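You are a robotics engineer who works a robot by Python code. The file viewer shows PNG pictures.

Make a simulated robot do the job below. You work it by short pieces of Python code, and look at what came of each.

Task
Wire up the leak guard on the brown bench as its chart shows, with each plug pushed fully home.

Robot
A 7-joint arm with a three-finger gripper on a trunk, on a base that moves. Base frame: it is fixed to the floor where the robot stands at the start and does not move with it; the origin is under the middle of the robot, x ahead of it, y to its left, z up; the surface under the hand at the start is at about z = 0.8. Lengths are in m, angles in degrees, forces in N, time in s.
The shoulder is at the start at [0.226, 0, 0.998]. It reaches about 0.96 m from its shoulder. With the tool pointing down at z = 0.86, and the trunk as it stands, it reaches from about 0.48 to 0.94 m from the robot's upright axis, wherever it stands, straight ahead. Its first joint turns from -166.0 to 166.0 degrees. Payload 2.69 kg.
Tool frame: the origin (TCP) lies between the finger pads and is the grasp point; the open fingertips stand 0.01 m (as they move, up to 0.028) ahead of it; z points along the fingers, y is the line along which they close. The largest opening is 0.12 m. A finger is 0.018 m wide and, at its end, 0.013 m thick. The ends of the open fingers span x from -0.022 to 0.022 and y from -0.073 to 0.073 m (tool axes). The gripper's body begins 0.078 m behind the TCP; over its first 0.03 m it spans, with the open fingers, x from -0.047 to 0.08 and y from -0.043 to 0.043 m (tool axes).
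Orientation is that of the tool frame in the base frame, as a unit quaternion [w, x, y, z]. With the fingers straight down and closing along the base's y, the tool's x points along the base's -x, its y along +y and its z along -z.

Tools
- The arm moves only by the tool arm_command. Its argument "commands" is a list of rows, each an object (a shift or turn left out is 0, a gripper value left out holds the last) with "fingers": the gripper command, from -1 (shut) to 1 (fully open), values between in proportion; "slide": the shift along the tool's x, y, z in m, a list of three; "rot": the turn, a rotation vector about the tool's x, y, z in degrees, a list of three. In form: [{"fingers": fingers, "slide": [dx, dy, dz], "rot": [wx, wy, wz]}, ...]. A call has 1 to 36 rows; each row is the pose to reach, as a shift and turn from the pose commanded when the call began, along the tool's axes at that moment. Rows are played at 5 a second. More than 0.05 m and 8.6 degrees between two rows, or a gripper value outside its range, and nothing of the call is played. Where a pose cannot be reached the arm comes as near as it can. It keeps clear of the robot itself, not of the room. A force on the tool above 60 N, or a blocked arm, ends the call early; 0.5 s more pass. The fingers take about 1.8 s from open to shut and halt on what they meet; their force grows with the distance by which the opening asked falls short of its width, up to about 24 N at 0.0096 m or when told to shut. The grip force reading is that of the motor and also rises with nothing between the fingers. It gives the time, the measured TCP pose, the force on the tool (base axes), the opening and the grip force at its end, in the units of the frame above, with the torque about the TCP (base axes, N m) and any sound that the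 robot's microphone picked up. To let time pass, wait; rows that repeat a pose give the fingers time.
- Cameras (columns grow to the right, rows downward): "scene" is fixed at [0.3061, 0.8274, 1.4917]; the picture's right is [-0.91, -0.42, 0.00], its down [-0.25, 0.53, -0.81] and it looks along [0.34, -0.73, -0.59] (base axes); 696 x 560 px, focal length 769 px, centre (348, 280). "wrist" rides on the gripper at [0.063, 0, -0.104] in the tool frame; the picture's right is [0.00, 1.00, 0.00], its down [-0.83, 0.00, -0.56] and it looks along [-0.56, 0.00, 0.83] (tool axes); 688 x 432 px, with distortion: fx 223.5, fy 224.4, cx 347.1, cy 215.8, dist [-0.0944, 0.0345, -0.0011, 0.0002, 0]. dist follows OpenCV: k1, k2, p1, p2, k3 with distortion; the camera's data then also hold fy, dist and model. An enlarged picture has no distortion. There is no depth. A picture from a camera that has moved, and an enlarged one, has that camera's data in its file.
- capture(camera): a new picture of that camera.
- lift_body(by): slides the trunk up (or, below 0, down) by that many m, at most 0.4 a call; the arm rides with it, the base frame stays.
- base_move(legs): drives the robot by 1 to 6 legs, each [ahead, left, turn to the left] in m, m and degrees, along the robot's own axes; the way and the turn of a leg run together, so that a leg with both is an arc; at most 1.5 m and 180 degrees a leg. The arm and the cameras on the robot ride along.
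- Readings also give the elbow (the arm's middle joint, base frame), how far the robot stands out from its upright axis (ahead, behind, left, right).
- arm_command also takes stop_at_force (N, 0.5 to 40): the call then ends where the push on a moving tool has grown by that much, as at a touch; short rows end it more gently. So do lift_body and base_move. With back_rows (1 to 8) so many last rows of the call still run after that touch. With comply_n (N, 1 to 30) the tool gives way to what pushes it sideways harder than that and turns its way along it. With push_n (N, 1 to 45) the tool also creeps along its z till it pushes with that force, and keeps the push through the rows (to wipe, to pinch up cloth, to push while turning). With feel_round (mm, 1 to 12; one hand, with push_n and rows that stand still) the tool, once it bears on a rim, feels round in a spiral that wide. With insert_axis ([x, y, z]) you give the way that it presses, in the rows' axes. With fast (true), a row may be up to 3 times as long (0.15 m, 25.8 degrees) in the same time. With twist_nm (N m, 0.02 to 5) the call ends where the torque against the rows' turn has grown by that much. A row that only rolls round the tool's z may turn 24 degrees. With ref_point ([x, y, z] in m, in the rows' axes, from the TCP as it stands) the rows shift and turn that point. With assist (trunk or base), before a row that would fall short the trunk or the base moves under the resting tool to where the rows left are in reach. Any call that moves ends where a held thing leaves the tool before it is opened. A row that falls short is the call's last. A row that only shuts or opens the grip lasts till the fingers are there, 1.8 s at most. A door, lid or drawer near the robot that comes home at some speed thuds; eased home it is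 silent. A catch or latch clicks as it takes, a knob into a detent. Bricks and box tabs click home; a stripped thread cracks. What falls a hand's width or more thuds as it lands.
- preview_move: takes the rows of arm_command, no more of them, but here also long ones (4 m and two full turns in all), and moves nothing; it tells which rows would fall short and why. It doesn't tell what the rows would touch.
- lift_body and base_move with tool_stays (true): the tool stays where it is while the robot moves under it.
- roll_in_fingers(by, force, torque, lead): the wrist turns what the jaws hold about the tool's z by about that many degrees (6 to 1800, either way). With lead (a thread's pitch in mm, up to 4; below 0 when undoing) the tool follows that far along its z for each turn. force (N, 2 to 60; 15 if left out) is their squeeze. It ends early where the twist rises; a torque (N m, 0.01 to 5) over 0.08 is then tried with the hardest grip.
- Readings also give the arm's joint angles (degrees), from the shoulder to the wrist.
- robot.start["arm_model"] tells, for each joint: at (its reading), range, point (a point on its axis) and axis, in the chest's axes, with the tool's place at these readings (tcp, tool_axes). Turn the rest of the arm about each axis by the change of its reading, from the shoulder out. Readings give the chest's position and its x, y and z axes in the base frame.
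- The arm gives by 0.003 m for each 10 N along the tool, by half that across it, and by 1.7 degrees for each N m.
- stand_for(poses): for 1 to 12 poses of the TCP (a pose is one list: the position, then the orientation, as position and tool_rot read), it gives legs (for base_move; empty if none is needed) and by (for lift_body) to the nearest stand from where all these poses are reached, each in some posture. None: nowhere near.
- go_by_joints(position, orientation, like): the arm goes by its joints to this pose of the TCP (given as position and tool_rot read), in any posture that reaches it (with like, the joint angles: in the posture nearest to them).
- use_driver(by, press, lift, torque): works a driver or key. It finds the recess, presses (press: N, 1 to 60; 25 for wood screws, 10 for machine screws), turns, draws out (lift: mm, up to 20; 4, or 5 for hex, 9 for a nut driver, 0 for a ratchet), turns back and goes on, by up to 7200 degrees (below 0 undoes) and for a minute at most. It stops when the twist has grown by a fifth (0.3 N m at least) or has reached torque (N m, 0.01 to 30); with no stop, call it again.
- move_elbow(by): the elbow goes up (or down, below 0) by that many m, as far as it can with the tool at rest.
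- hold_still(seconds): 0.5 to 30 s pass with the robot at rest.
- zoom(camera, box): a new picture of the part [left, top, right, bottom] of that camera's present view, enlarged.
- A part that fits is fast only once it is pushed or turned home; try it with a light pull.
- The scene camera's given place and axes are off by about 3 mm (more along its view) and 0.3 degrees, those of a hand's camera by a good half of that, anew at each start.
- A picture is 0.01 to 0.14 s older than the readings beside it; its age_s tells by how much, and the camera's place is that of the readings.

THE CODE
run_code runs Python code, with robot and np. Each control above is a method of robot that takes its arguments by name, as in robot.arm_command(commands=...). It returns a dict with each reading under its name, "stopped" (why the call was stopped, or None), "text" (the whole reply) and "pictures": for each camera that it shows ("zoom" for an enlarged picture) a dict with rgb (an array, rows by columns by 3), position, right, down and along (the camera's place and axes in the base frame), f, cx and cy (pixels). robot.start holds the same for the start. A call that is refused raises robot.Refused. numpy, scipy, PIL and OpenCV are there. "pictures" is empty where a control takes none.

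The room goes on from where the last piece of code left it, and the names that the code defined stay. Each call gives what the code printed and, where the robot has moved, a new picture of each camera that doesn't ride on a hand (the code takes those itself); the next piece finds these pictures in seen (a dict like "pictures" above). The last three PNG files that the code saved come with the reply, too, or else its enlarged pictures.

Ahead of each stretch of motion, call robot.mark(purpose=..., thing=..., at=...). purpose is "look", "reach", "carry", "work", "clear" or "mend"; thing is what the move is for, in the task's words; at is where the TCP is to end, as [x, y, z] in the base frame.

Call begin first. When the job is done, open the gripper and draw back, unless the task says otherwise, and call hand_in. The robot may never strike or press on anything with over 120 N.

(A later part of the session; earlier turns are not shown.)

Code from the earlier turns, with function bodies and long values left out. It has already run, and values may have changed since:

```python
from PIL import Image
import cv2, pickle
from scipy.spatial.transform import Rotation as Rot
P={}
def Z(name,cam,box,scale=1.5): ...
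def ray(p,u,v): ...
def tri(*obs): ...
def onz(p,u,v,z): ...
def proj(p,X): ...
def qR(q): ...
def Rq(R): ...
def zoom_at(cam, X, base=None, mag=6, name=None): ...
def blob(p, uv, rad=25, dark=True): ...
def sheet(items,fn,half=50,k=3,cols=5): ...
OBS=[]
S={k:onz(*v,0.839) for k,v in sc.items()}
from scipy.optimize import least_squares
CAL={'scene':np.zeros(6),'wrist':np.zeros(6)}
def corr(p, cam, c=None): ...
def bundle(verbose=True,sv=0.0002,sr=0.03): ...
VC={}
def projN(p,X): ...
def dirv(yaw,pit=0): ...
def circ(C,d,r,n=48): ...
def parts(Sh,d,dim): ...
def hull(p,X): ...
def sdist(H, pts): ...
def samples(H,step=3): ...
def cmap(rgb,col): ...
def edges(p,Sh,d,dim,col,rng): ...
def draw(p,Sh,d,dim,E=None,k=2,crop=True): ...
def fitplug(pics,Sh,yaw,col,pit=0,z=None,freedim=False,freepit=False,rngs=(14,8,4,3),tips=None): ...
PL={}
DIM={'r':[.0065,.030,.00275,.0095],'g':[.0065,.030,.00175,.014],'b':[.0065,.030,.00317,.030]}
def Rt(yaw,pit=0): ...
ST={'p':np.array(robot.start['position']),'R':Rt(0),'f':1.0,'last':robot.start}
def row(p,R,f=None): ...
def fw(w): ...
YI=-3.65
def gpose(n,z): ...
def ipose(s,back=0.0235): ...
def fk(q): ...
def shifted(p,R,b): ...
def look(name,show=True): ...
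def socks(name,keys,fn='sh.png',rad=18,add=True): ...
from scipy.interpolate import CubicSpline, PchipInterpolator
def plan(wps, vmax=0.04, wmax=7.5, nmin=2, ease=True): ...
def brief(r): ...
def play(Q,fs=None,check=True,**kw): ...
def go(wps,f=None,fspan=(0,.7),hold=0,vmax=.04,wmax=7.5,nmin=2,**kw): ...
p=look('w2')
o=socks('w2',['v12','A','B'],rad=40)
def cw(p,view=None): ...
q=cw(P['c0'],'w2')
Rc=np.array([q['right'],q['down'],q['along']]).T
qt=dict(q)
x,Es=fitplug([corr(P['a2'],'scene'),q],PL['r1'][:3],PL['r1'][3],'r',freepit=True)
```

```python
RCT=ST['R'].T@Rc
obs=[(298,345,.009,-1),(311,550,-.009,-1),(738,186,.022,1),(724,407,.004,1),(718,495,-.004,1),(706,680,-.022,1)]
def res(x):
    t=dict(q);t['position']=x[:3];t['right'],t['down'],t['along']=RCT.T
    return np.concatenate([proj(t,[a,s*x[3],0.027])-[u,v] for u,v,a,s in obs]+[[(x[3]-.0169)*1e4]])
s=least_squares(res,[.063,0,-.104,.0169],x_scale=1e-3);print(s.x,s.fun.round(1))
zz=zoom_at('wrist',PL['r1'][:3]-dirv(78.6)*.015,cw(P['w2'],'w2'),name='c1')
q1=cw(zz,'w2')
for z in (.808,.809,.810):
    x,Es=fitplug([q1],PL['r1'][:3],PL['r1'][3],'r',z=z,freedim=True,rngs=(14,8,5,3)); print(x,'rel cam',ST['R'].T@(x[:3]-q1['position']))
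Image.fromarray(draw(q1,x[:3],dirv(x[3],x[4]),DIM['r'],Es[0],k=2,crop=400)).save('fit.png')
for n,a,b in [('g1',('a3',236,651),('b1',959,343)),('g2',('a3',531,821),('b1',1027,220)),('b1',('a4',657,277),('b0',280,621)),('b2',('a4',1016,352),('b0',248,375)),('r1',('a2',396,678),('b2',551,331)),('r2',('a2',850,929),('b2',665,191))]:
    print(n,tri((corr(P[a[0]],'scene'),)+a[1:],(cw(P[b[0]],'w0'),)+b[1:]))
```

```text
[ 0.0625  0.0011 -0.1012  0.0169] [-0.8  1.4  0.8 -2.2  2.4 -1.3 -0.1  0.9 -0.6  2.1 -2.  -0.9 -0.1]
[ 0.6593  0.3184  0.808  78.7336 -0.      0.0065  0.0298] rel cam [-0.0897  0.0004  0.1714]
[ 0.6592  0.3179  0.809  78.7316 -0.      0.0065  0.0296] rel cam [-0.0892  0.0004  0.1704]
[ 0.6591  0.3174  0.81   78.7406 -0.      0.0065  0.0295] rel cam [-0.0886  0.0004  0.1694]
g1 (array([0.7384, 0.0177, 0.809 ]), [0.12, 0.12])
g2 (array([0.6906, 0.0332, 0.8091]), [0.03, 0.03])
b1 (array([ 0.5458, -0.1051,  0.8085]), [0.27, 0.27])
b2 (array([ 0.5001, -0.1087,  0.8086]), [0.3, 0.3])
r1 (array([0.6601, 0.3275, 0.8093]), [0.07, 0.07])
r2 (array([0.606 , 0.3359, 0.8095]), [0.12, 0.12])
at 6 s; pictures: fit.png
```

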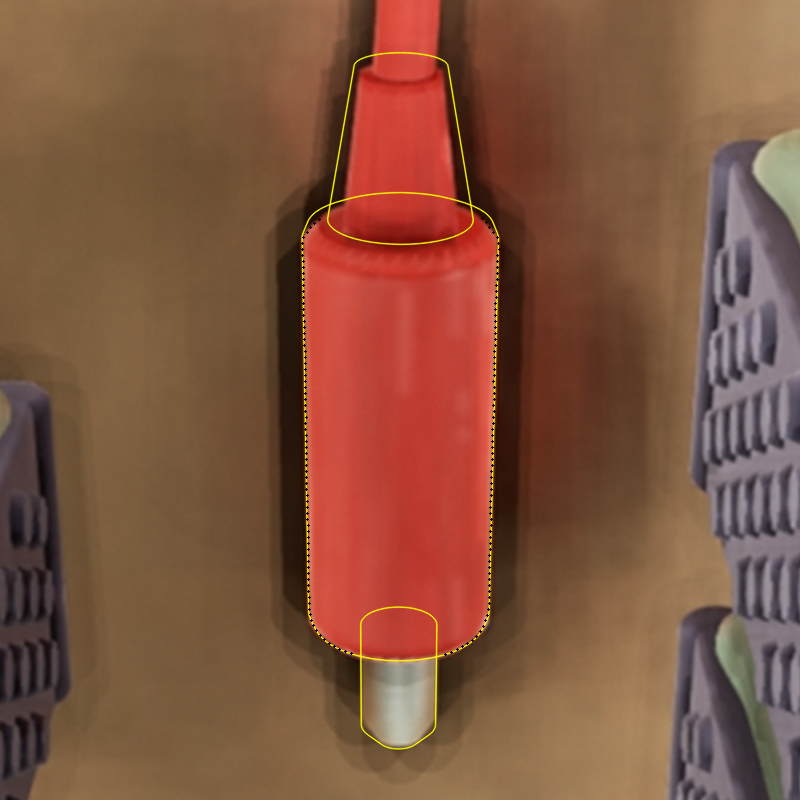

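```python
Z('d0','scene',[240,330,356,423],2)
Z('d1','wrist',[330,130,502,310],2)
s0=corr(P['a1'],'scene')
def onface(p,u,v,s='v12'):
    o,d=ray(p,u,v); n=dirv(YI); return o+d*((S[s]-o)@n)/(d@n)
print('white top',onface(s0,172,868),'bottom',onface(s0,850,760),onface(s0,1170,432))
s0=corr(P['a0'],'scene');print('black top',onface(s0,300,792,'alim'),onface(s0,858,280,'alim'),onface(s0,952,660,'alim'))
s0=corr(P['a5'],'scene');print('blue top',onface(s0,528,808,'vanne'),onface(s0,785,572,'vanne'),onface(s0,787,992,'vanne'))
print('yellow top',onface(s0,1032,368,'sonde'),onface(s0,1217,195,'sonde'),onface(s0,1035,740,'sonde'))
s0=corr(P['a3'],'scene');print('blue bottom',onface(s0,255,520,'vanne'),onface(s0,546,230,'vanne'))
```

```text
d0 (560, 696, 3) 4615.8 648.0 -299.0
d1 (433, 688, 3) 513.4 176.5 205.6
white top [0.7719 0.3285 0.9032] bottom [0.7621 0.1747 0.8051] [0.7557 0.0743 0.8061]
black top [0.7838 0.5171 0.8833] [0.7777 0.4211 0.8823] [0.7778 0.422  0.8066]
blue top [ 0.7505 -0.01    0.8838] [ 0.7456 -0.0869  0.8833] [ 0.7456 -0.0868  0.8056]
yellow top [ 0.7405 -0.1686  0.8785] [ 0.7362 -0.2352  0.8786] [ 0.7402 -0.1718  0.8059]
blue bottom [ 0.7505 -0.0109  0.8068] [ 0.7457 -0.0865  0.8062]
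at 6 s; pictures: d0.png, d1.png
```

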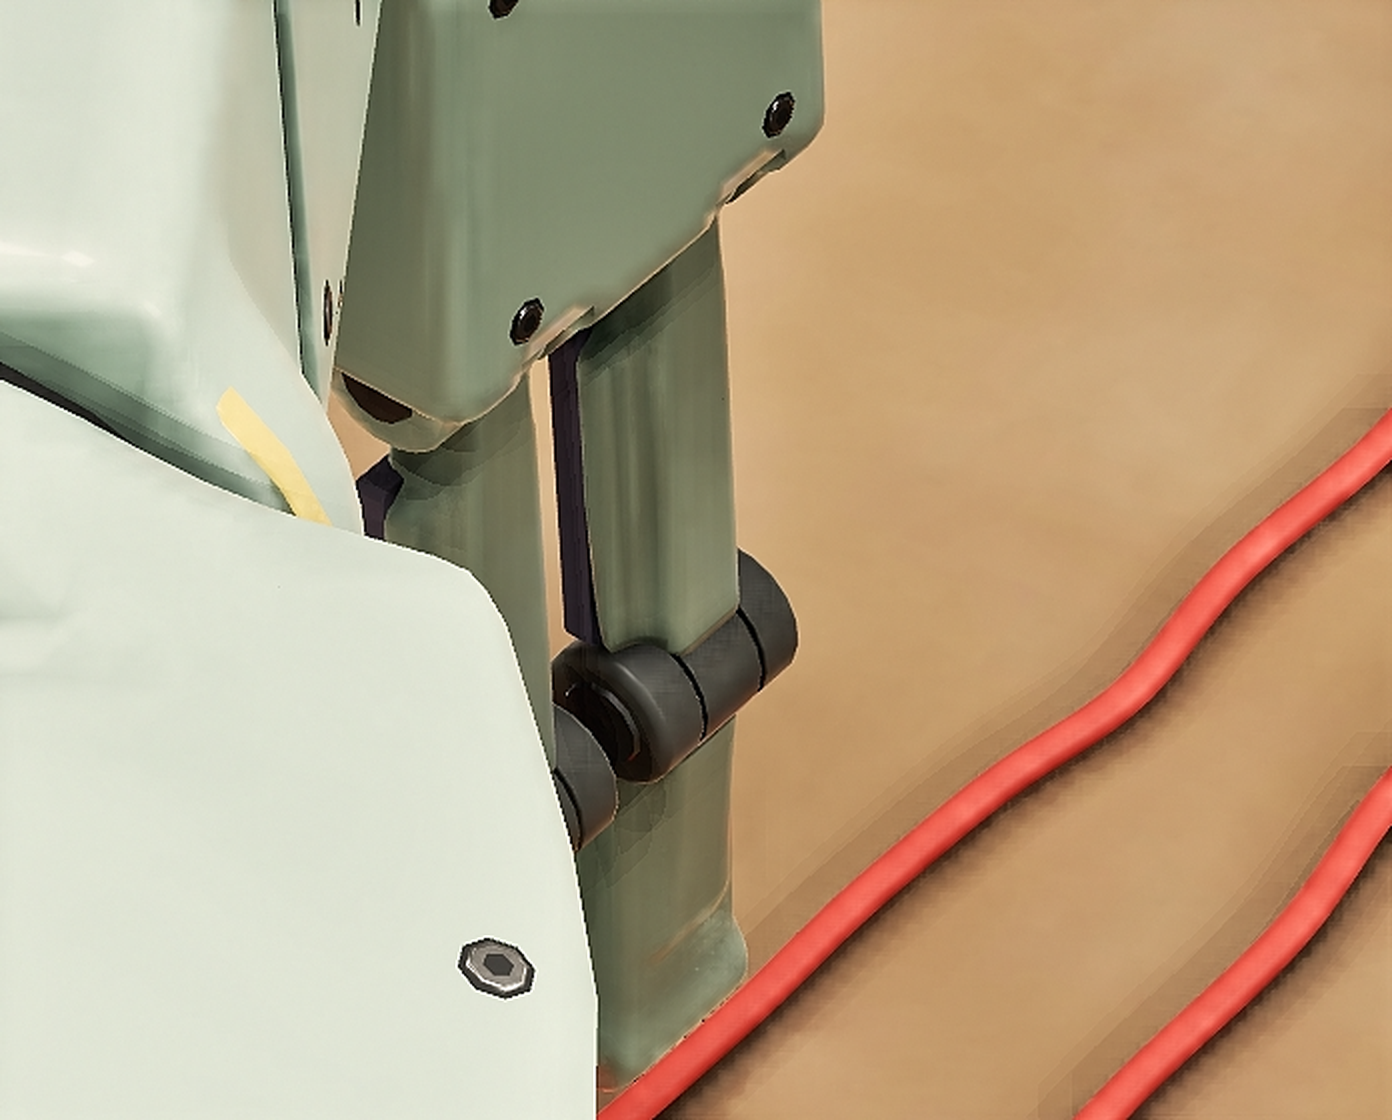

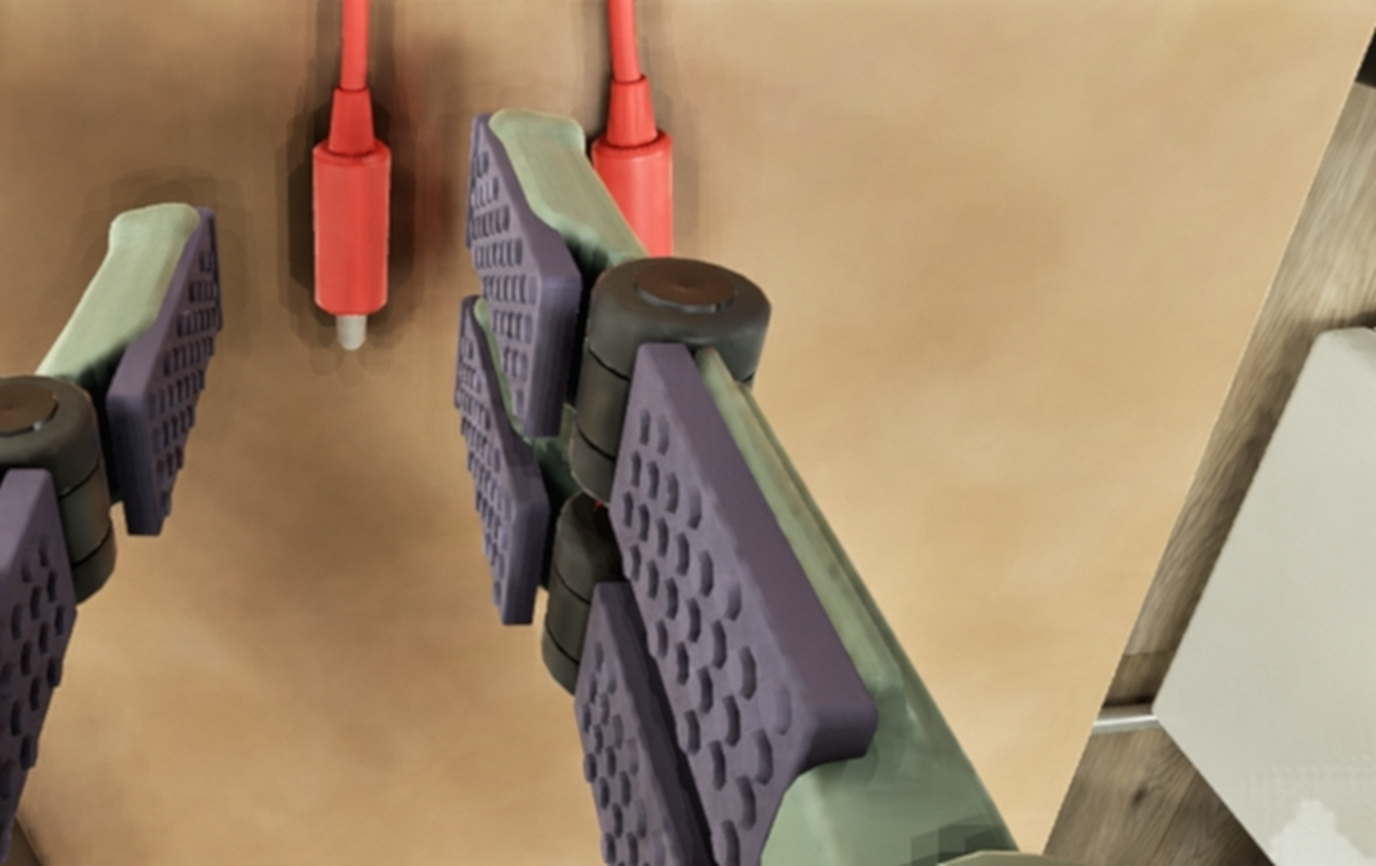

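```python
CT=np.array([0.0625,0.0011,-0.1025])
def toolpose(q):
    Rc=np.array([q['right'],q['down'],q['along']]).T; R=Rc@RCT.T
    return q['position']-R@CT,R
def intool(p,tp):
    t=dict(p); t['position']=tp[1].T@(p['position']-tp[0])
    for k in('right','down','along'): t[k]=tp[1].T@p[k]
    return t
tp=toolpose(cw(P['w2'],'w2')); print(tp[0])
ts=intool(corr(P['d0'],'scene'),tp); tw=intool(cw(P['c0'],'w2'),tp); print(ts['position'])
for nm,u,v in [('tip rear',746,970),('tip front',625,1090),('kn inner cap',598,722),('kn groove1',706,735),('kn groove2',763,685),('kn end',797,650),('kn end0',655,780)]:
    o_,d=ray(ts,u,v); print(nm,[ (o_+d*(y-o_[1])/d[1]) for y in(.026,.030,.034)])
o_,d=ray(tw,1095,470)
print([o_+d*(x-o_[0])/d[0] for x in(.022,.024,.026,.028)])
o_,d=ray(tw,800,175);print([o_+d*(x-o_[0])/d[0] for x in(.021,.022,.023)])
```

```text
[0.6554 0.2915 0.8769]
[-0.4568  0.4487 -0.6157]
tip rear [array([0.0266, 0.026 , 0.0306]), array([0.022 , 0.03  , 0.0245]), array([0.0174, 0.034 , 0.0184])]
tip front [array([0.0082, 0.026 , 0.0318]), array([0.0038, 0.03  , 0.0257]), array([-0.0006,  0.034 ,  0.0195])]
kn inner cap [array([ 0.0075,  0.026 , -0.0172]), array([ 0.0031,  0.03  , -0.0228]), array([-0.0013,  0.034 , -0.0285])]
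kn groove1 [array([ 0.0225,  0.026 , -0.0039]), array([ 0.0179,  0.03  , -0.0097]), array([ 0.0134,  0.034 , -0.0155])]
kn groove2 [array([ 0.031 ,  0.026 , -0.0039]), array([ 0.0264,  0.03  , -0.0097]), array([ 0.0218,  0.034 , -0.0154])]
kn end [array([ 0.0362,  0.026 , -0.0045]), array([ 0.0315,  0.03  , -0.0103]), array([ 0.0268,  0.034 , -0.0161])]
kn end0 [array([ 0.0149,  0.026 , -0.0039]), array([ 0.0104,  0.03  , -0.0097]), array([ 0.006 ,  0.034 , -0.0155])]
[array([ 0.022 ,  0.0306, -0.0212]), array([ 0.024 ,  0.0291, -0.0252]), array([ 0.026 ,  0.0277, -0.0292]), array([ 0.028 ,  0.0262, -0.0332])]
[array([0.021 , 0.0221, 0.0313]), array([0.022 , 0.0216, 0.028 ]), array([0.023 , 0.0211, 0.0248])]
at 6 s; pictures: none, as the robot has not moved
```

```python
TILT=2.5; SHT=np.array([-0.024,0,0.0205])
Sh=np.array([0.6592,0.3179,0.809]); yaw=78.75
off=tp[0]-ST['p']; print('off',off)
tgt=Sh-Rt(yaw,TILT)@SHT-off; print(tgt)
Q=plan([(tgt+[0,0,.015],yaw,TILT),(tgt+[0,0,.004],yaw,TILT)],vmax=.012)
Q=np.vstack([Q]+[np.r_[tgt+[0,0,dz],yaw,TILT][None] for dz in(.003,.002,.001,0,-.0007)])
fs=np.interp(np.arange(len(Q)),[0,3],[ST['f'],fw(.024)])
r=play(Q,fs,stop_at_force=3)
p=look('w3',show=False)
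Z('c2','wrist',[262,130,434,238],2)
o=socks('w3',['v12','A'],rad=60)
```

```text
off [ 0.001  -0.0035  0.0019]
[0.6533 0.297  0.8265]
t 8.9 pos [0.6532, 0.2963, 0.8288] F [0.3, 1.1, 0.1] T [0.03, 0.01, -0.01] w 0.0234 gf 0.0 q [-62.1, 105.0, 85.7, 129.3, 76.8, 85.6, 34.3] stopped stopped in row 10: the force on the tool changed by as much as was asked; the commanded pose now lies on the row's line, as far along as the tool got
   ["joints allow a turn about the tool's z of: [140.0, -210.0]", "stopped in row 10: the force on the tool changed by as much as was asked; the commanded pose now lies on the row's line, as far along as the tool got"]
   cmd [0.6533 0.297  0.8258] 78.75 read-cmd mm [-0.1367 -0.7425  2.9829]
c2 (433, 688, 3) 871.9 340.4 343.4
v12 [ -8.3 -12.2] A [ -6.3 -14. ]
at 9 s; pictures: scene, c2.png, sh.png
```

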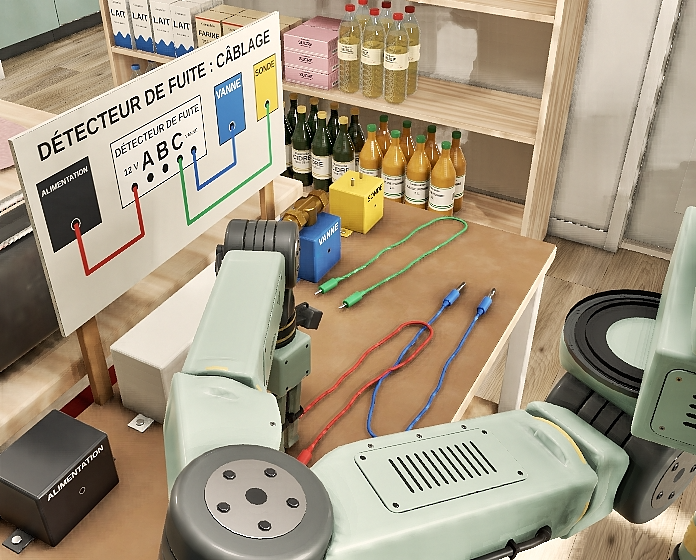

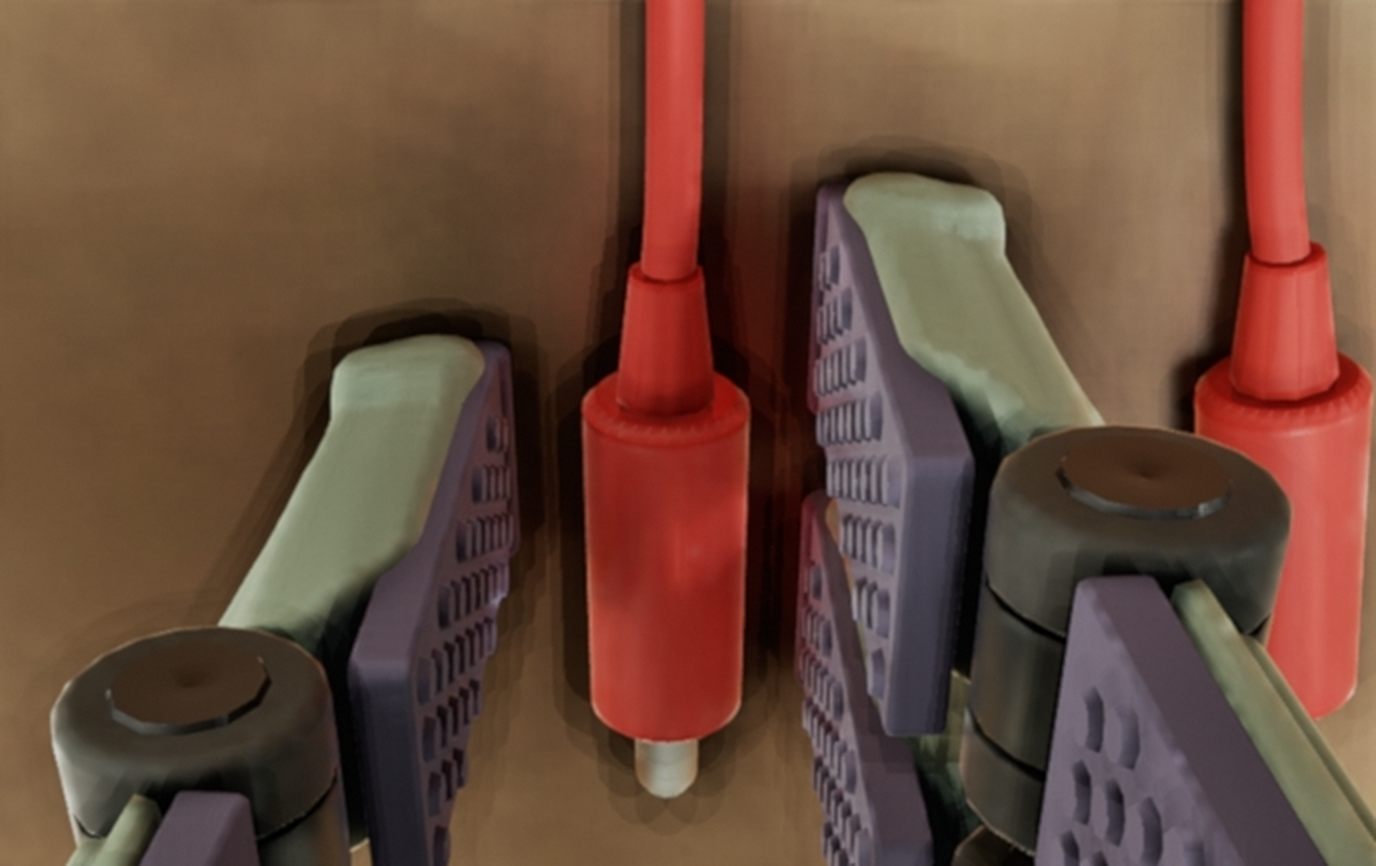

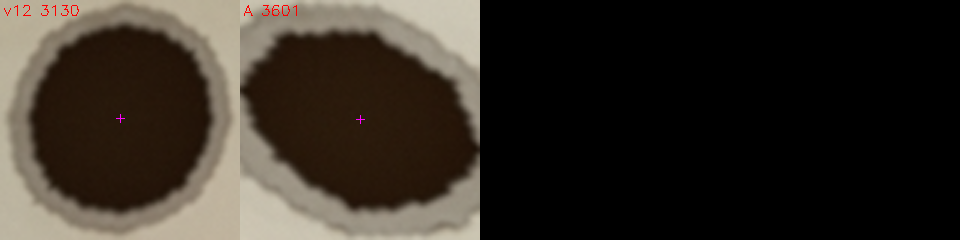

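```python
print(Q[:,2])
bundle(2,sv=0.0007,sr=0.04); print(VC['w3']*1000)
tp=toolpose(cw(P['w3'],'w3')); print(tp[0],'raw',toolpose(corr(P['w3'],'wrist'))[0],toolpose(corr(P['w2'],'wrist'))[0], Rot.from_matrix(Rt(yaw,TILT).T@tp[1]).as_rotvec(degrees=True))
q1=cw(zoom_at('wrist',Sh-dirv(78.6)*.015,cw(P['w3'],'w3'),name='c3'),'w3')
for z in (.808,.809,.810,None):
    x,Es=fitplug([q1],Sh,yaw,'r',z=z,freedim=z is not None,rngs=(14,8,5,3)); print(x,'tool',tp[1].T@(x[:3]-tp[0]))
x,Es=fitplug([q1,cw(P['c1'],'w2')],Sh,yaw,'r',freedim=True,rngs=(14,8,5,3)); print(x,'tool',tp[1].T@(x[:3]-tp[0]))
Image.fromarray(draw(q1,x[:3],dirv(x[3],x[4]),DIM['r'],Es[0],k=2,crop=400)).save('fit.png')
```

```text
[0.8725 0.8651 0.8528 0.8404 0.833  0.8305 0.8295 0.8285 0.8275 0.8265 0.8258]
alim scene [0.01 0.  ] | v12 scene [ 0.01 -0.  ] | A scene [-0.02  0.06] | B scene [-0.01 -0.05] | C scene [-0.    0.01] | detV scene [ 0.02 -0.02] | vanne scene [-0.02 -0.02] | sonde scene [0.02 0.02] | alim w0 [0.03 0.13] | detV w0 [-0.08 -0.08] | vanne w0 [ 0.   -0.09] | sonde w0 [0.09 0.08] | v12 w1 [-0.06 -0.07] | A w1 [ 0.07 -0.03] | B w1 [-0.02  0.04] | C w1 [0.03 0.04] | detV w1 [0.04 0.01] | sonde w1 [-0.1   0.06] | v12 w2 [-0.03  0.06] | A w2 [-0.07 -0.13] | B w2 [0.06 0.04] | v12 w3 [0.07 0.  ] | A w3 [-0.04  0.  ] | 
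cost 6.5 n 23
scene [-0.2255 -0.2561 -1.7796] [ 0.2492 -0.0618 -0.082 ]
wrist [ 0.3648 -0.9284 -0.2352] [-0.0714 -0.0826 -0.0498] sd [0.7504 1.0542 1.2678] [0.089  0.0711 0.102 ]
A [0.7676 0.2486 0.8423] [0.96 0.82 1.64]
B [0.7645 0.1985 0.8423] [0.95 0.83 1.64]
C [0.7613 0.1485 0.8423] [0.96 0.86 1.64]
alim [0.7816 0.4688 0.8423] [1.16 0.99 1.65]
detV [0.7581 0.0985 0.8423] [0.98 0.9  1.64]
sonde [ 0.7389 -0.2063  0.8423] [1.28 1.35 1.65]
v12 [0.7708 0.2986 0.8423] [0.98 0.84 1.64]
vanne [ 0.7487 -0.0514  0.8423] [1.09 1.09 1.64]
[ 0.6659  0.5523 -0.3555  0.0661  0.0932 -0.1821]
[0.6554 0.2942 0.8311] raw [0.656  0.2939 0.8305] [0.6554 0.2923 0.8773] [0.0859 0.2318 0.1166]
[ 0.6597  0.3184  0.808  78.8476  0.      0.0065  0.0298] tool [-0.0237  0.0006  0.0241]
[ 0.6596  0.3177  0.809  78.8474  0.      0.0065  0.0296] tool [-0.023   0.0006  0.023 ]
[ 0.6594  0.317   0.81   78.8493  0.      0.0064  0.0293] tool [-0.0223  0.0006  0.022 ]
[ 0.6597  0.3185  0.808  78.859  -0.0005  0.0065  0.03  ] tool [-0.0237  0.0006  0.024 ]
[ 0.6598  0.3184  0.808  78.8013  0.0002  0.0065  0.0298] tool [-0.0236  0.0005  0.0241]
at 9 s; pictures: fit.png
```

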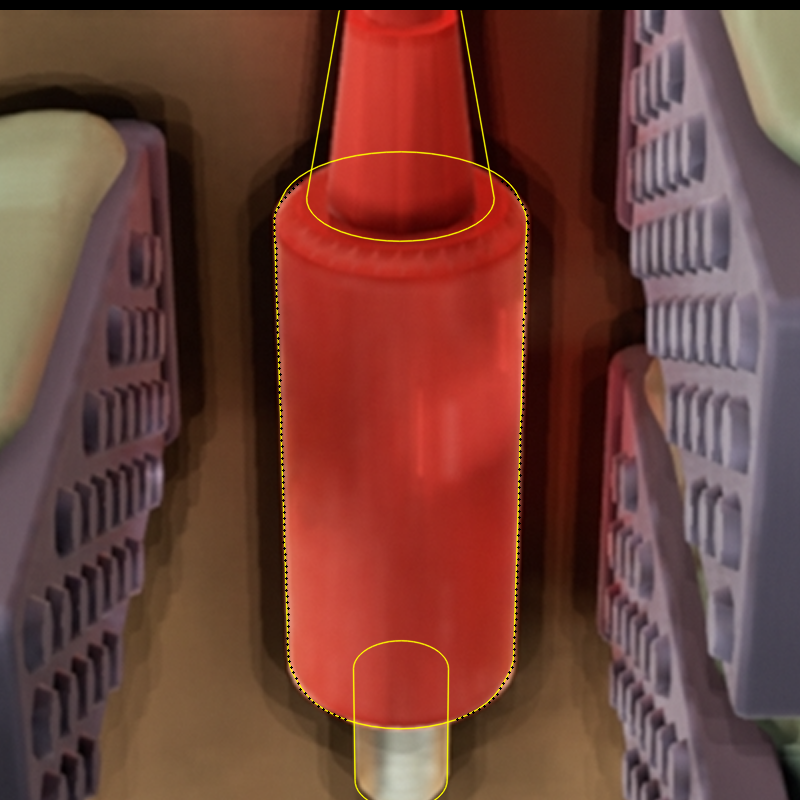

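```python
ST['p']=np.array([0.6533,0.297,0.8287])
def here(): return np.r_[ST['p'],ST['yaw'],ST['pit']]
r=play(np.array([here()]),[-1],check=False)
look('w4',show=False)
def inhand(view,col,guess=None,freepit=False,pit=None,name=None,fn='fit.png'):
    tp=toolpose(cw(P[view],view))
    g=np.array([-0.0237,0,0.024]) if guess is None else guess
    Sh=tp[0]+tp[1]@g
    z=zoom_at('wrist',tp[0]+tp[1]@(g+[0.012,0,0]),cw(P[view],view),name=name or view+'z'); q=cw(z,view)
    x,Es=fitplug([q],Sh,ST['yaw'],col,pit=ST['pit']-TILT if pit is None else pit,freepit=freepit,rngs=(16,10,6,3))
    print('plug',x[:5],'in tool',tp[1].T@(x[:3]-tp[0]),'dir',tp[1].T@dirv(x[3],x[4]),len(Es[0]))
    Image.fromarray(draw(q,x[:3],dirv(x[3],x[4]),DIM[col],Es[0],k=2,crop=False)).save(fn)
    return x,tp
x,tp=inhand('w4','r')
```

```text
t 9.7 pos [0.653, 0.2963, 0.8289] F [-0.3, 0.8, 0.5] T [0.0, 0.0, -0.01] w 0.0128 gf 23.8 q [-62.1, 105.1, 85.7, 129.6, 77.2, 85.4, 33.9] stopped None
   ['mean force: [-0.24, -0.05, 0.18]', "joints allow a turn about the tool's z of: [140.0, -210.0]"]
   cmd [0.6533 0.297  0.8287] 78.75 read-cmd mm [-0.3 -0.7  0.2]
plug [ 0.6603  0.3187  0.8067 77.7398  0.0006] in tool [-0.0245 -0.0002  0.0254] dir [-0.999  -0.0129  0.0431] 179
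at 10 s; pictures: scene, fit.png
```

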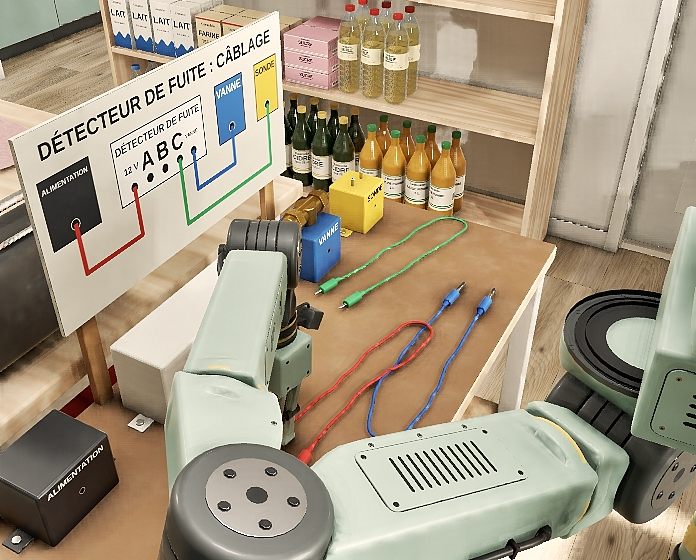

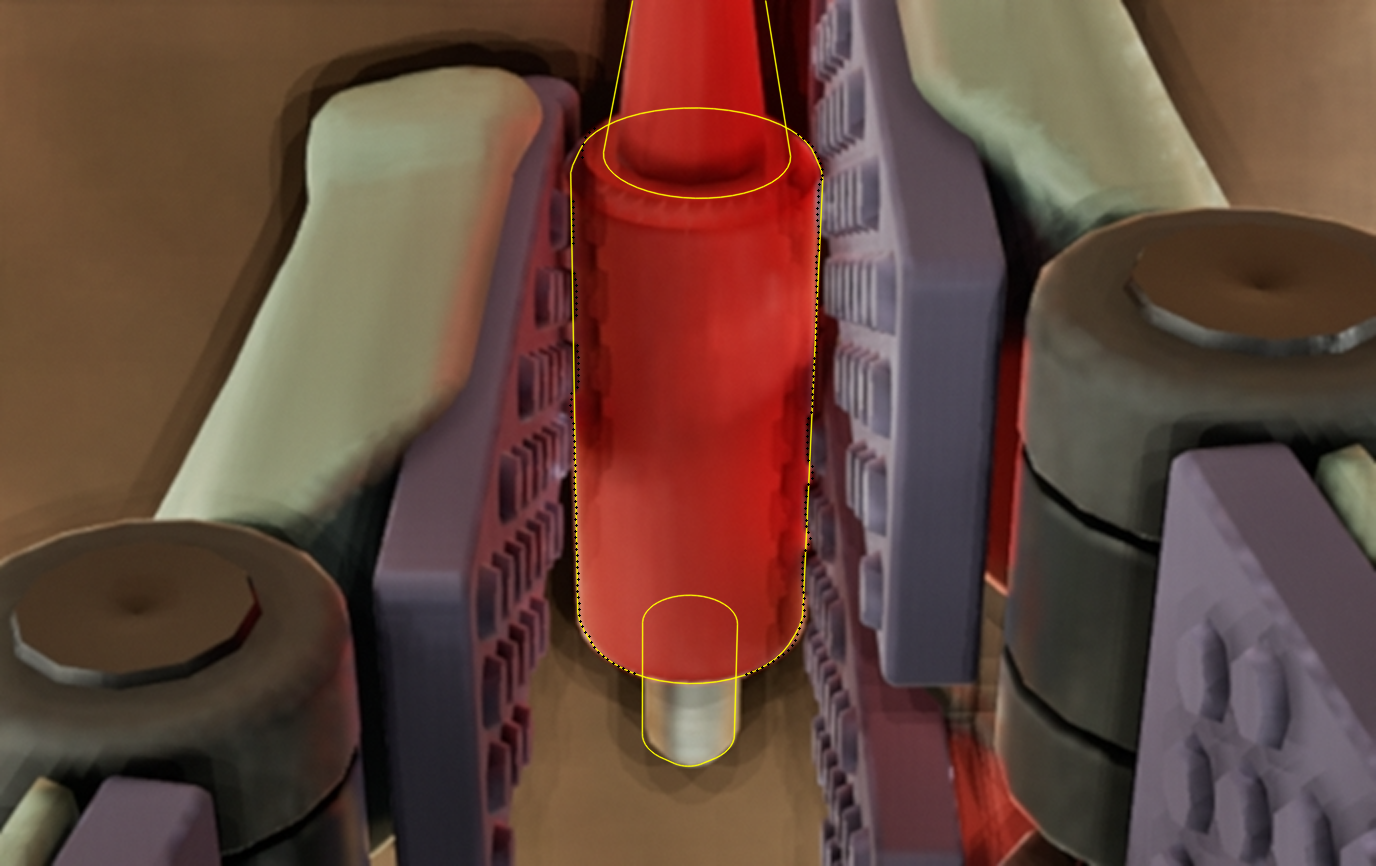

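```python
off=np.array([0.0021,-0.0028,0.0024])
def pre(s,col,gap,sht,yaw,off):
    Sh=S[s]-dirv(YI)*(DIM[col][3]+gap)
    return Sh-Rt(yaw,TILT)@sht-off
sht=np.array([-0.0238,-0.0002,0.0242]); yw=-2.8
t=pre('v12','r',.008,sht,yw,off*[0,0.5,1]); print(t)
robot.mark(purpose='carry',thing='red lead plug to the 12 V socket',at=list(map(float,t)))
p0=ST['p']
r=go([(p0+[0.002,0,.016],72,TILT),(t-dirv(YI)*.022,8,TILT),(t,yw,TILT)],vmax=.02)
look('w5')
o=socks('w5',['v12','A','B','C'],rad=45,add=False)
```

```text
[0.7285 0.3025 0.863 ]
t 12.6 pos [0.7286, 0.3019, 0.8636] F [-0.3, -0.2, -0.8] T [0.01, -0.02, 0.01] w 0.0128 gf 24.1 q [-57.0, 98.6, 80.1, 115.4, 80.0, 93.9, 123.1] stopped None
   ["joints allow a turn about the tool's z of: [50.0, -300.0]"]
   cmd [0.7285 0.3025 0.863 ] -2.8000000000000003 read-cmd mm [ 0.0689 -0.6267  0.5923]
v12 [  0.2 -15.1] A [ -3.6 -13.3] B [ -5.7 -12.8] C [ -9.1 -12.2]
at 13 s; pictures: scene, w5.png, sh.png
```

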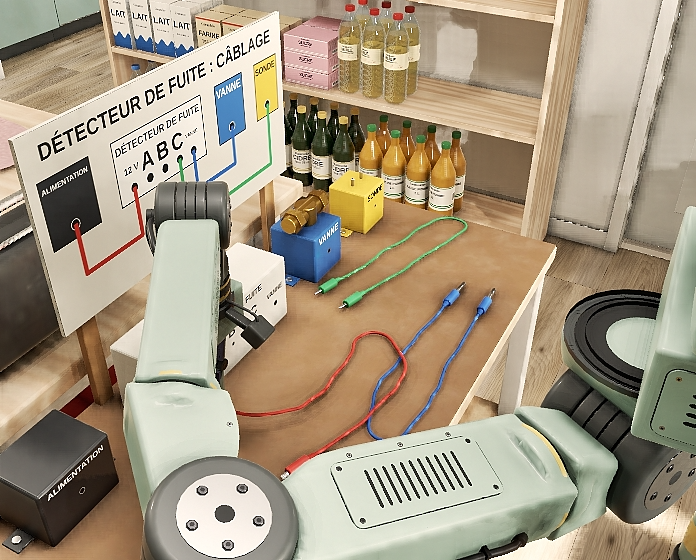

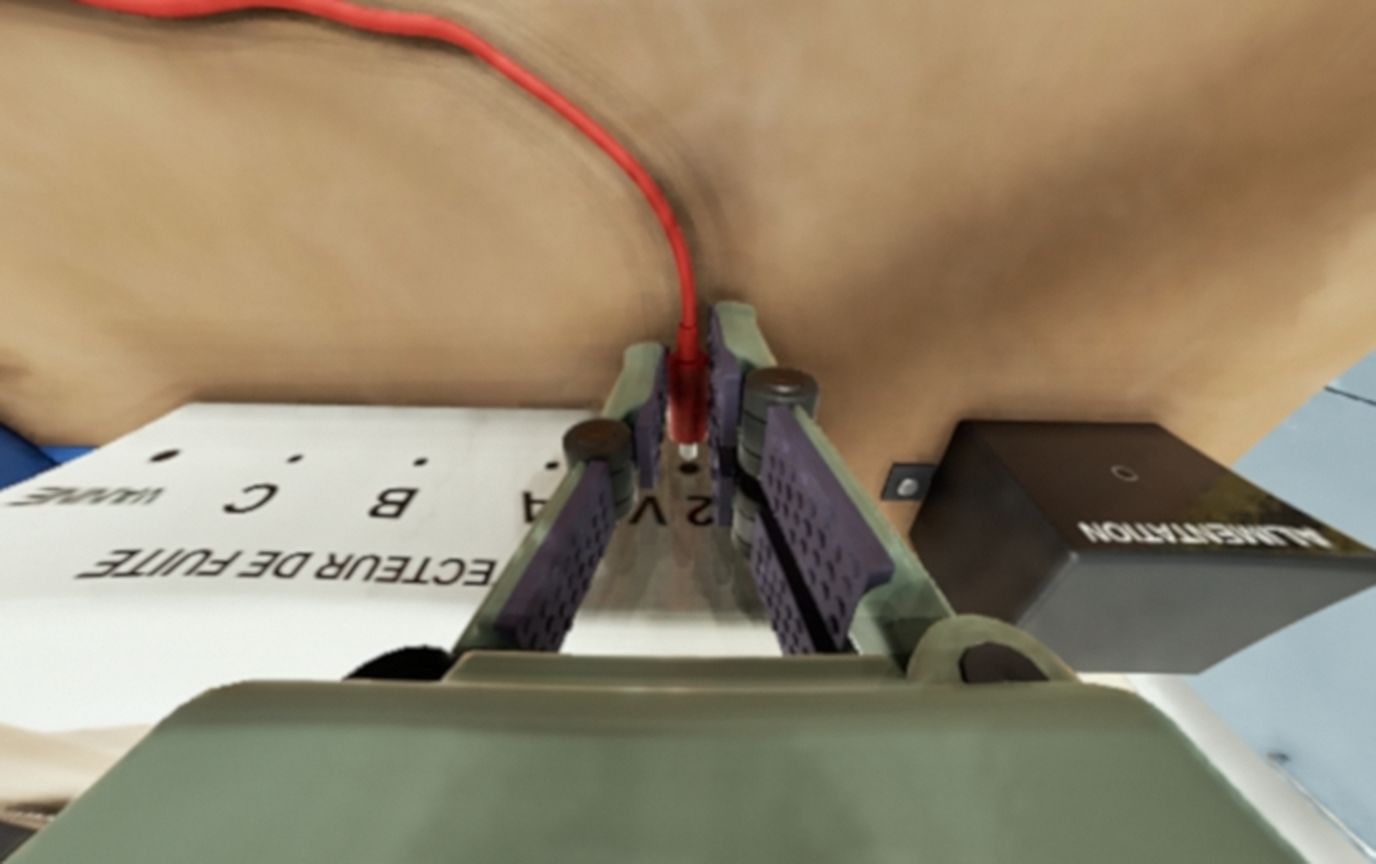

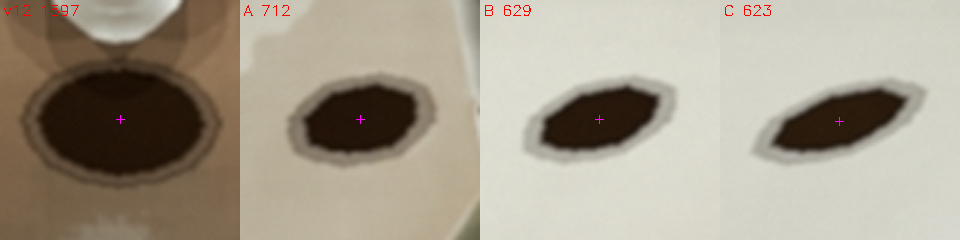

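```python
OBS.extend(o)
o=socks('w5',['detV','alim'],rad=45)
bundle(2,sv=0.0007,sr=0.04); print(VC['w5']*1000)
x,tp=inhand('w5','r')
print('tool',tp[0],tp[0]-ST['p'],Rot.from_matrix(ST['R'].T@tp[1]).as_rotvec(degrees=True))
def err(s,col,tp,sht,dt):
    tip=tp[0]+tp[1]@(sht+dt*DIM[col][3]); d=tp[1]@dt
    Ri=Rot.from_euler('z',YI,degrees=True).as_matrix()
    e=Ri.T@(S[s]-tip); print('socket - tip (along,left,up) mm',e*1000,'plug yaw',np.degrees(np.arctan2(d[1],d[0])),'pitch',np.degrees(np.arcsin(d[2])))
    return e
d_=S['v12']-S['detV']; print('face yaw',-np.degrees(np.arctan2(d_[0],d_[1])))
e=err('v12','r',tp,tp[1].T@(x[:3]-tp[0]),tp[1].T@dirv(x[3],x[4]))
a=P['w4z']['rgb'];b=P['w5z']['rgb'];print(P['w4z']['cx'],P['w4z']['cy'],P['w5z']['cx'],P['w5z']['cy'])
Image.fromarray(np.hstack([a[:,220:470],b[:,220:470]])).resize((1000,866),Image.LANCZOS).save('cmp.png')
```

```text
detV [-10.9 -13.1] alim [  8.7 -14.3] 
alim scene [0.03 0.01] | v12 scene [0.01 0.02] | A scene [-0.03  0.05] | B scene [-0.02 -0.07] | C scene [ 0.   -0.02] | detV scene [-0.01 -0.02] | vanne scene [-0.02 -0.02] | sonde scene [0.04 0.04] | alim w0 [ 0.07 -0.  ] | detV w0 [-0.08 -0.07] | vanne w0 [ 0.01 -0.07] | sonde w0 [0.09 0.1 ] | v12 w1 [-0.   -0.15] | A w1 [ 0.09 -0.07] | B w1 [-0.03  0.02] | C w1 [-0.01  0.03] | detV w1 [0.02 0.02] | sonde w1 [-0.12  0.13] | v12 w2 [-0.02  0.08] | A w2 [-0.09 -0.14] | B w2 [0.07 0.04] | v12 w3 [0.07 0.02] | A w3 [-0.04 -0.  ] | v12 w5 [-0.06  0.05] | A w5 [ 0.04 -0.06] | B w5 [-0.02 -0.  ] | C w5 [ 0.1  -0.04] | detV w5 [-0.07  0.04] | alim w5 [0.   0.05] | 
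cost 9.8 n 29
scene [-0.0746 -0.0406 -0.7425] [ 0.2364 -0.0803 -0.1833]
wrist [ 1.0568 -0.2997  0.1274] [ 0.0026 -0.0459 -0.0973] sd [0.6011 0.9806 1.2233] [0.0797 0.0609 0.0913]
A [0.7668 0.2495 0.8424] [0.7  0.67 1.57]
B [0.7638 0.1994 0.8424] [0.7  0.68 1.57]
C [0.7607 0.1495 0.8424] [0.71 0.71 1.57]
alim [0.7804 0.4692 0.8424] [0.86 0.81 1.57]
detV [0.7576 0.0996 0.8424] [0.74 0.74 1.57]
sonde [ 0.7388 -0.2048  0.8424] [1.09 1.11 1.57]
v12 [0.7699 0.2994 0.8424] [0.72 0.69 1.57]
vanne [ 0.7484 -0.0502  0.8424] [0.89 0.9  1.57]
[-0.0432  0.8171  0.4113 -0.1129  0.0058  0.3282]
plug [ 0.7589  0.2996  0.8374 -3.1659 -0.0001] in tool [-0.0275 -0.0002  0.0295] dir [-0.999  -0.0086  0.0445] 134
tool [0.7302 0.3012 0.8657] [ 0.0017 -0.0013  0.0026] [ 0.1801 -0.0465 -0.1375]
face yaw -3.509879230037759
socket - tip (along,left,up) mm [1.4356 0.3652 5.0259] plug yaw -3.1659107531568984 pitch -7.939117515194228e-05
363.0 299.5 363.0 299.5
at 13 s; pictures: sh.png, fit.png, cmp.png
```

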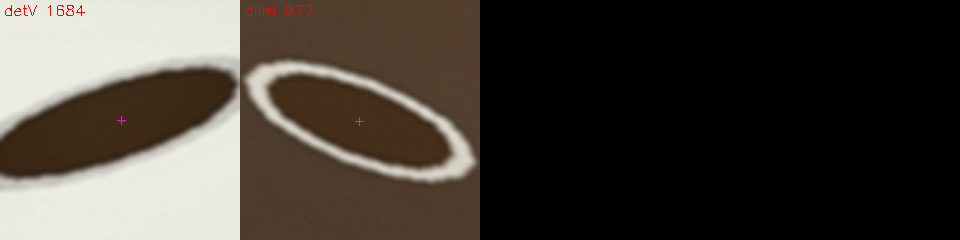

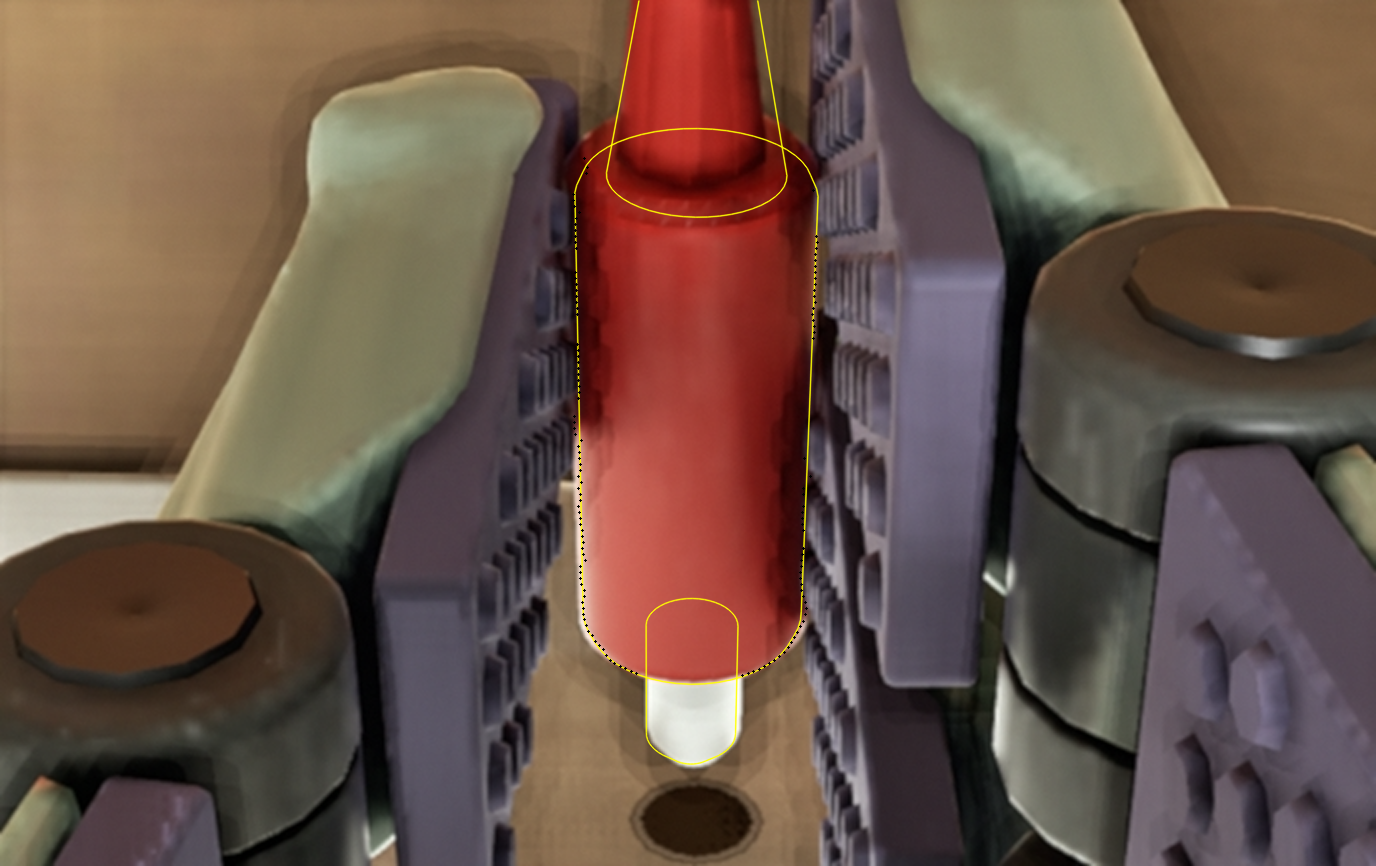

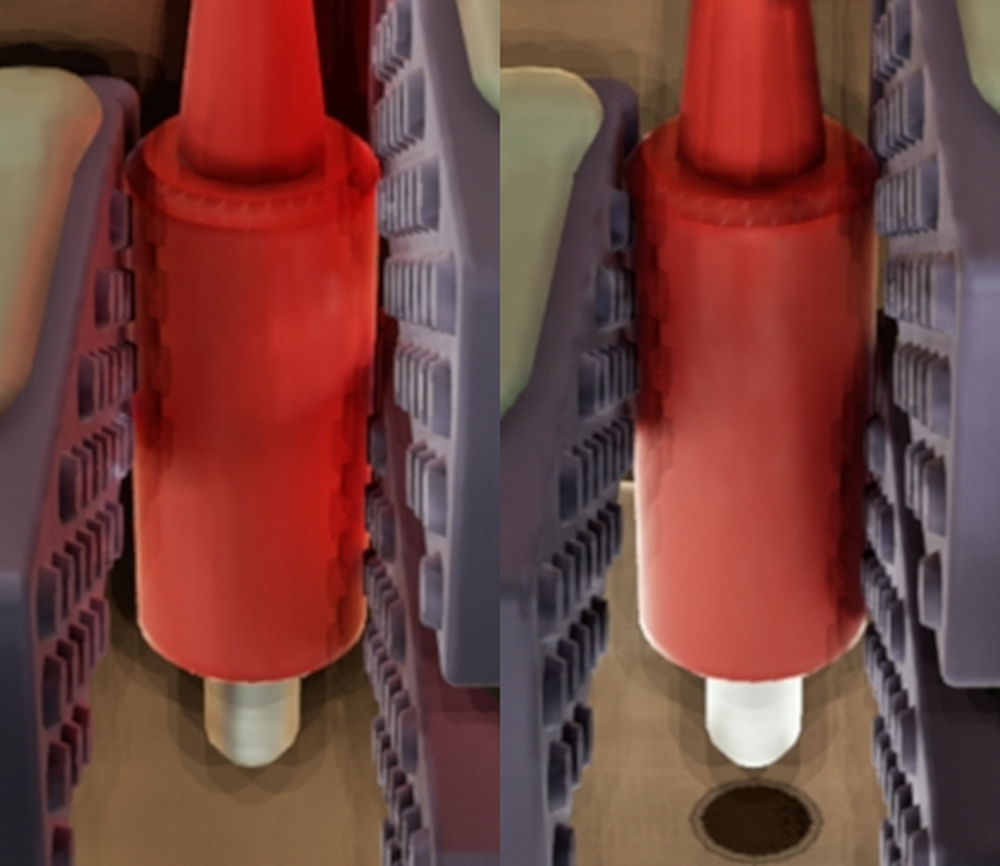

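```python
YI=-3.55
sht=np.array([-0.0237,-0.0002,0.0241]); dt=np.array([-0.999,-0.0086,0.0431])
e=err('v12','r',tp,sht,dt)
q=cw(P['w5z'],'w5'); Shw=tp[0]+tp[1]@sht; d=tp[1]@dt
im=draw(q,Shw,d,DIM['r'],None,k=2,crop=False)
q2=dict(q);q2['scale']=2
cv2.polylines(im,[((projN(q2,circ(S['v12'],dirv(YI),.003))-.5)*16).astype(np.int32)],True,(0,255,255),1,cv2.LINE_AA,4)
Image.fromarray(im).save('fit.png')
x2,Es=fitplug([cw(P['c3'],'w3'),cw(P['c1'],'w2')],np.array([.6598,.3184,.808]),78.8,'r',freedim=True,rngs=(14,8,5,3)); print(x2)
```

```text
socket - tip (along,left,up) mm [ 5.4445  0.4345 -0.2365] plug yaw -3.16310257491394 pitch 0.07747289579453273
[ 0.659   0.3192  0.8078 78.8949  0.0001  0.0065  0.0298]
at 13 s; pictures: fit.png
```

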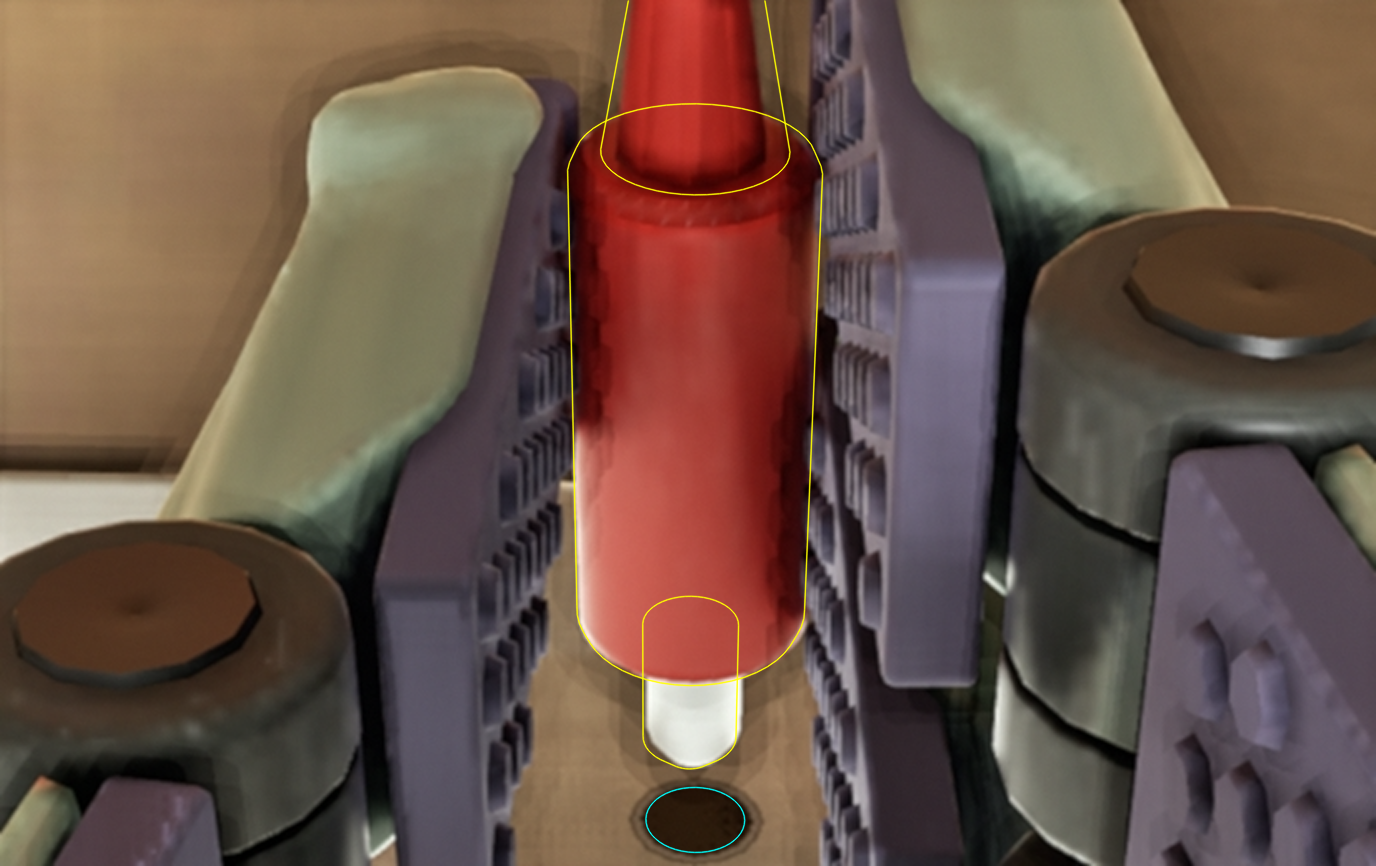

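```python
Ri=Rot.from_euler('z',YI,degrees=True).as_matrix()
robot.mark(purpose='work',thing='push the red plug into the 12 V socket',at=list(map(float,ST['p']+Ri@[.0149,0,0])))
p0=ST['p']+Ri@[0,.00025,-.0002]
Q=np.array([np.r_[p0+Ri@[a,0,0],-3.1,TILT] for a in(.002,.004,.0055,.007,.0085,.010)])
r=play(Q,stop_at_force=7)
def peek(view,fn='pk.png'):
    look(view,show=False)
    z=robot.zoom(camera='wrist',box=[286,166,400,237])['pictures']['zoom']; z['scale']=1; P[view+'z']=z
    Image.fromarray(z['rgb']).resize((1376,866),Image.LANCZOS).save(fn); return z
z=robot.zoom(camera='wrist',box=[286,176,401,248])['pictures']['zoom']
Image.fromarray(z['rgb']).resize((1376,866),Image.LANCZOS).save('pk.png')
```

```text
t 14.1 pos [0.7371, 0.302, 0.8616] F [-4.7, -1.4, 0.4] T [-0.04, 0.11, -0.03] w 0.0128 gf 23.5 q [-56.2, 98.5, 80.5, 113.6, 80.2, 93.9, 124.6] stopped None
   ["joints allow a turn about the tool's z of: [40.0, -300.0]"]
   cmd [0.7385 0.3022 0.8628] -3.1 read-cmd mm [-1.4274 -0.157  -1.2077]
at 14 s; pictures: scene, pk.png
```

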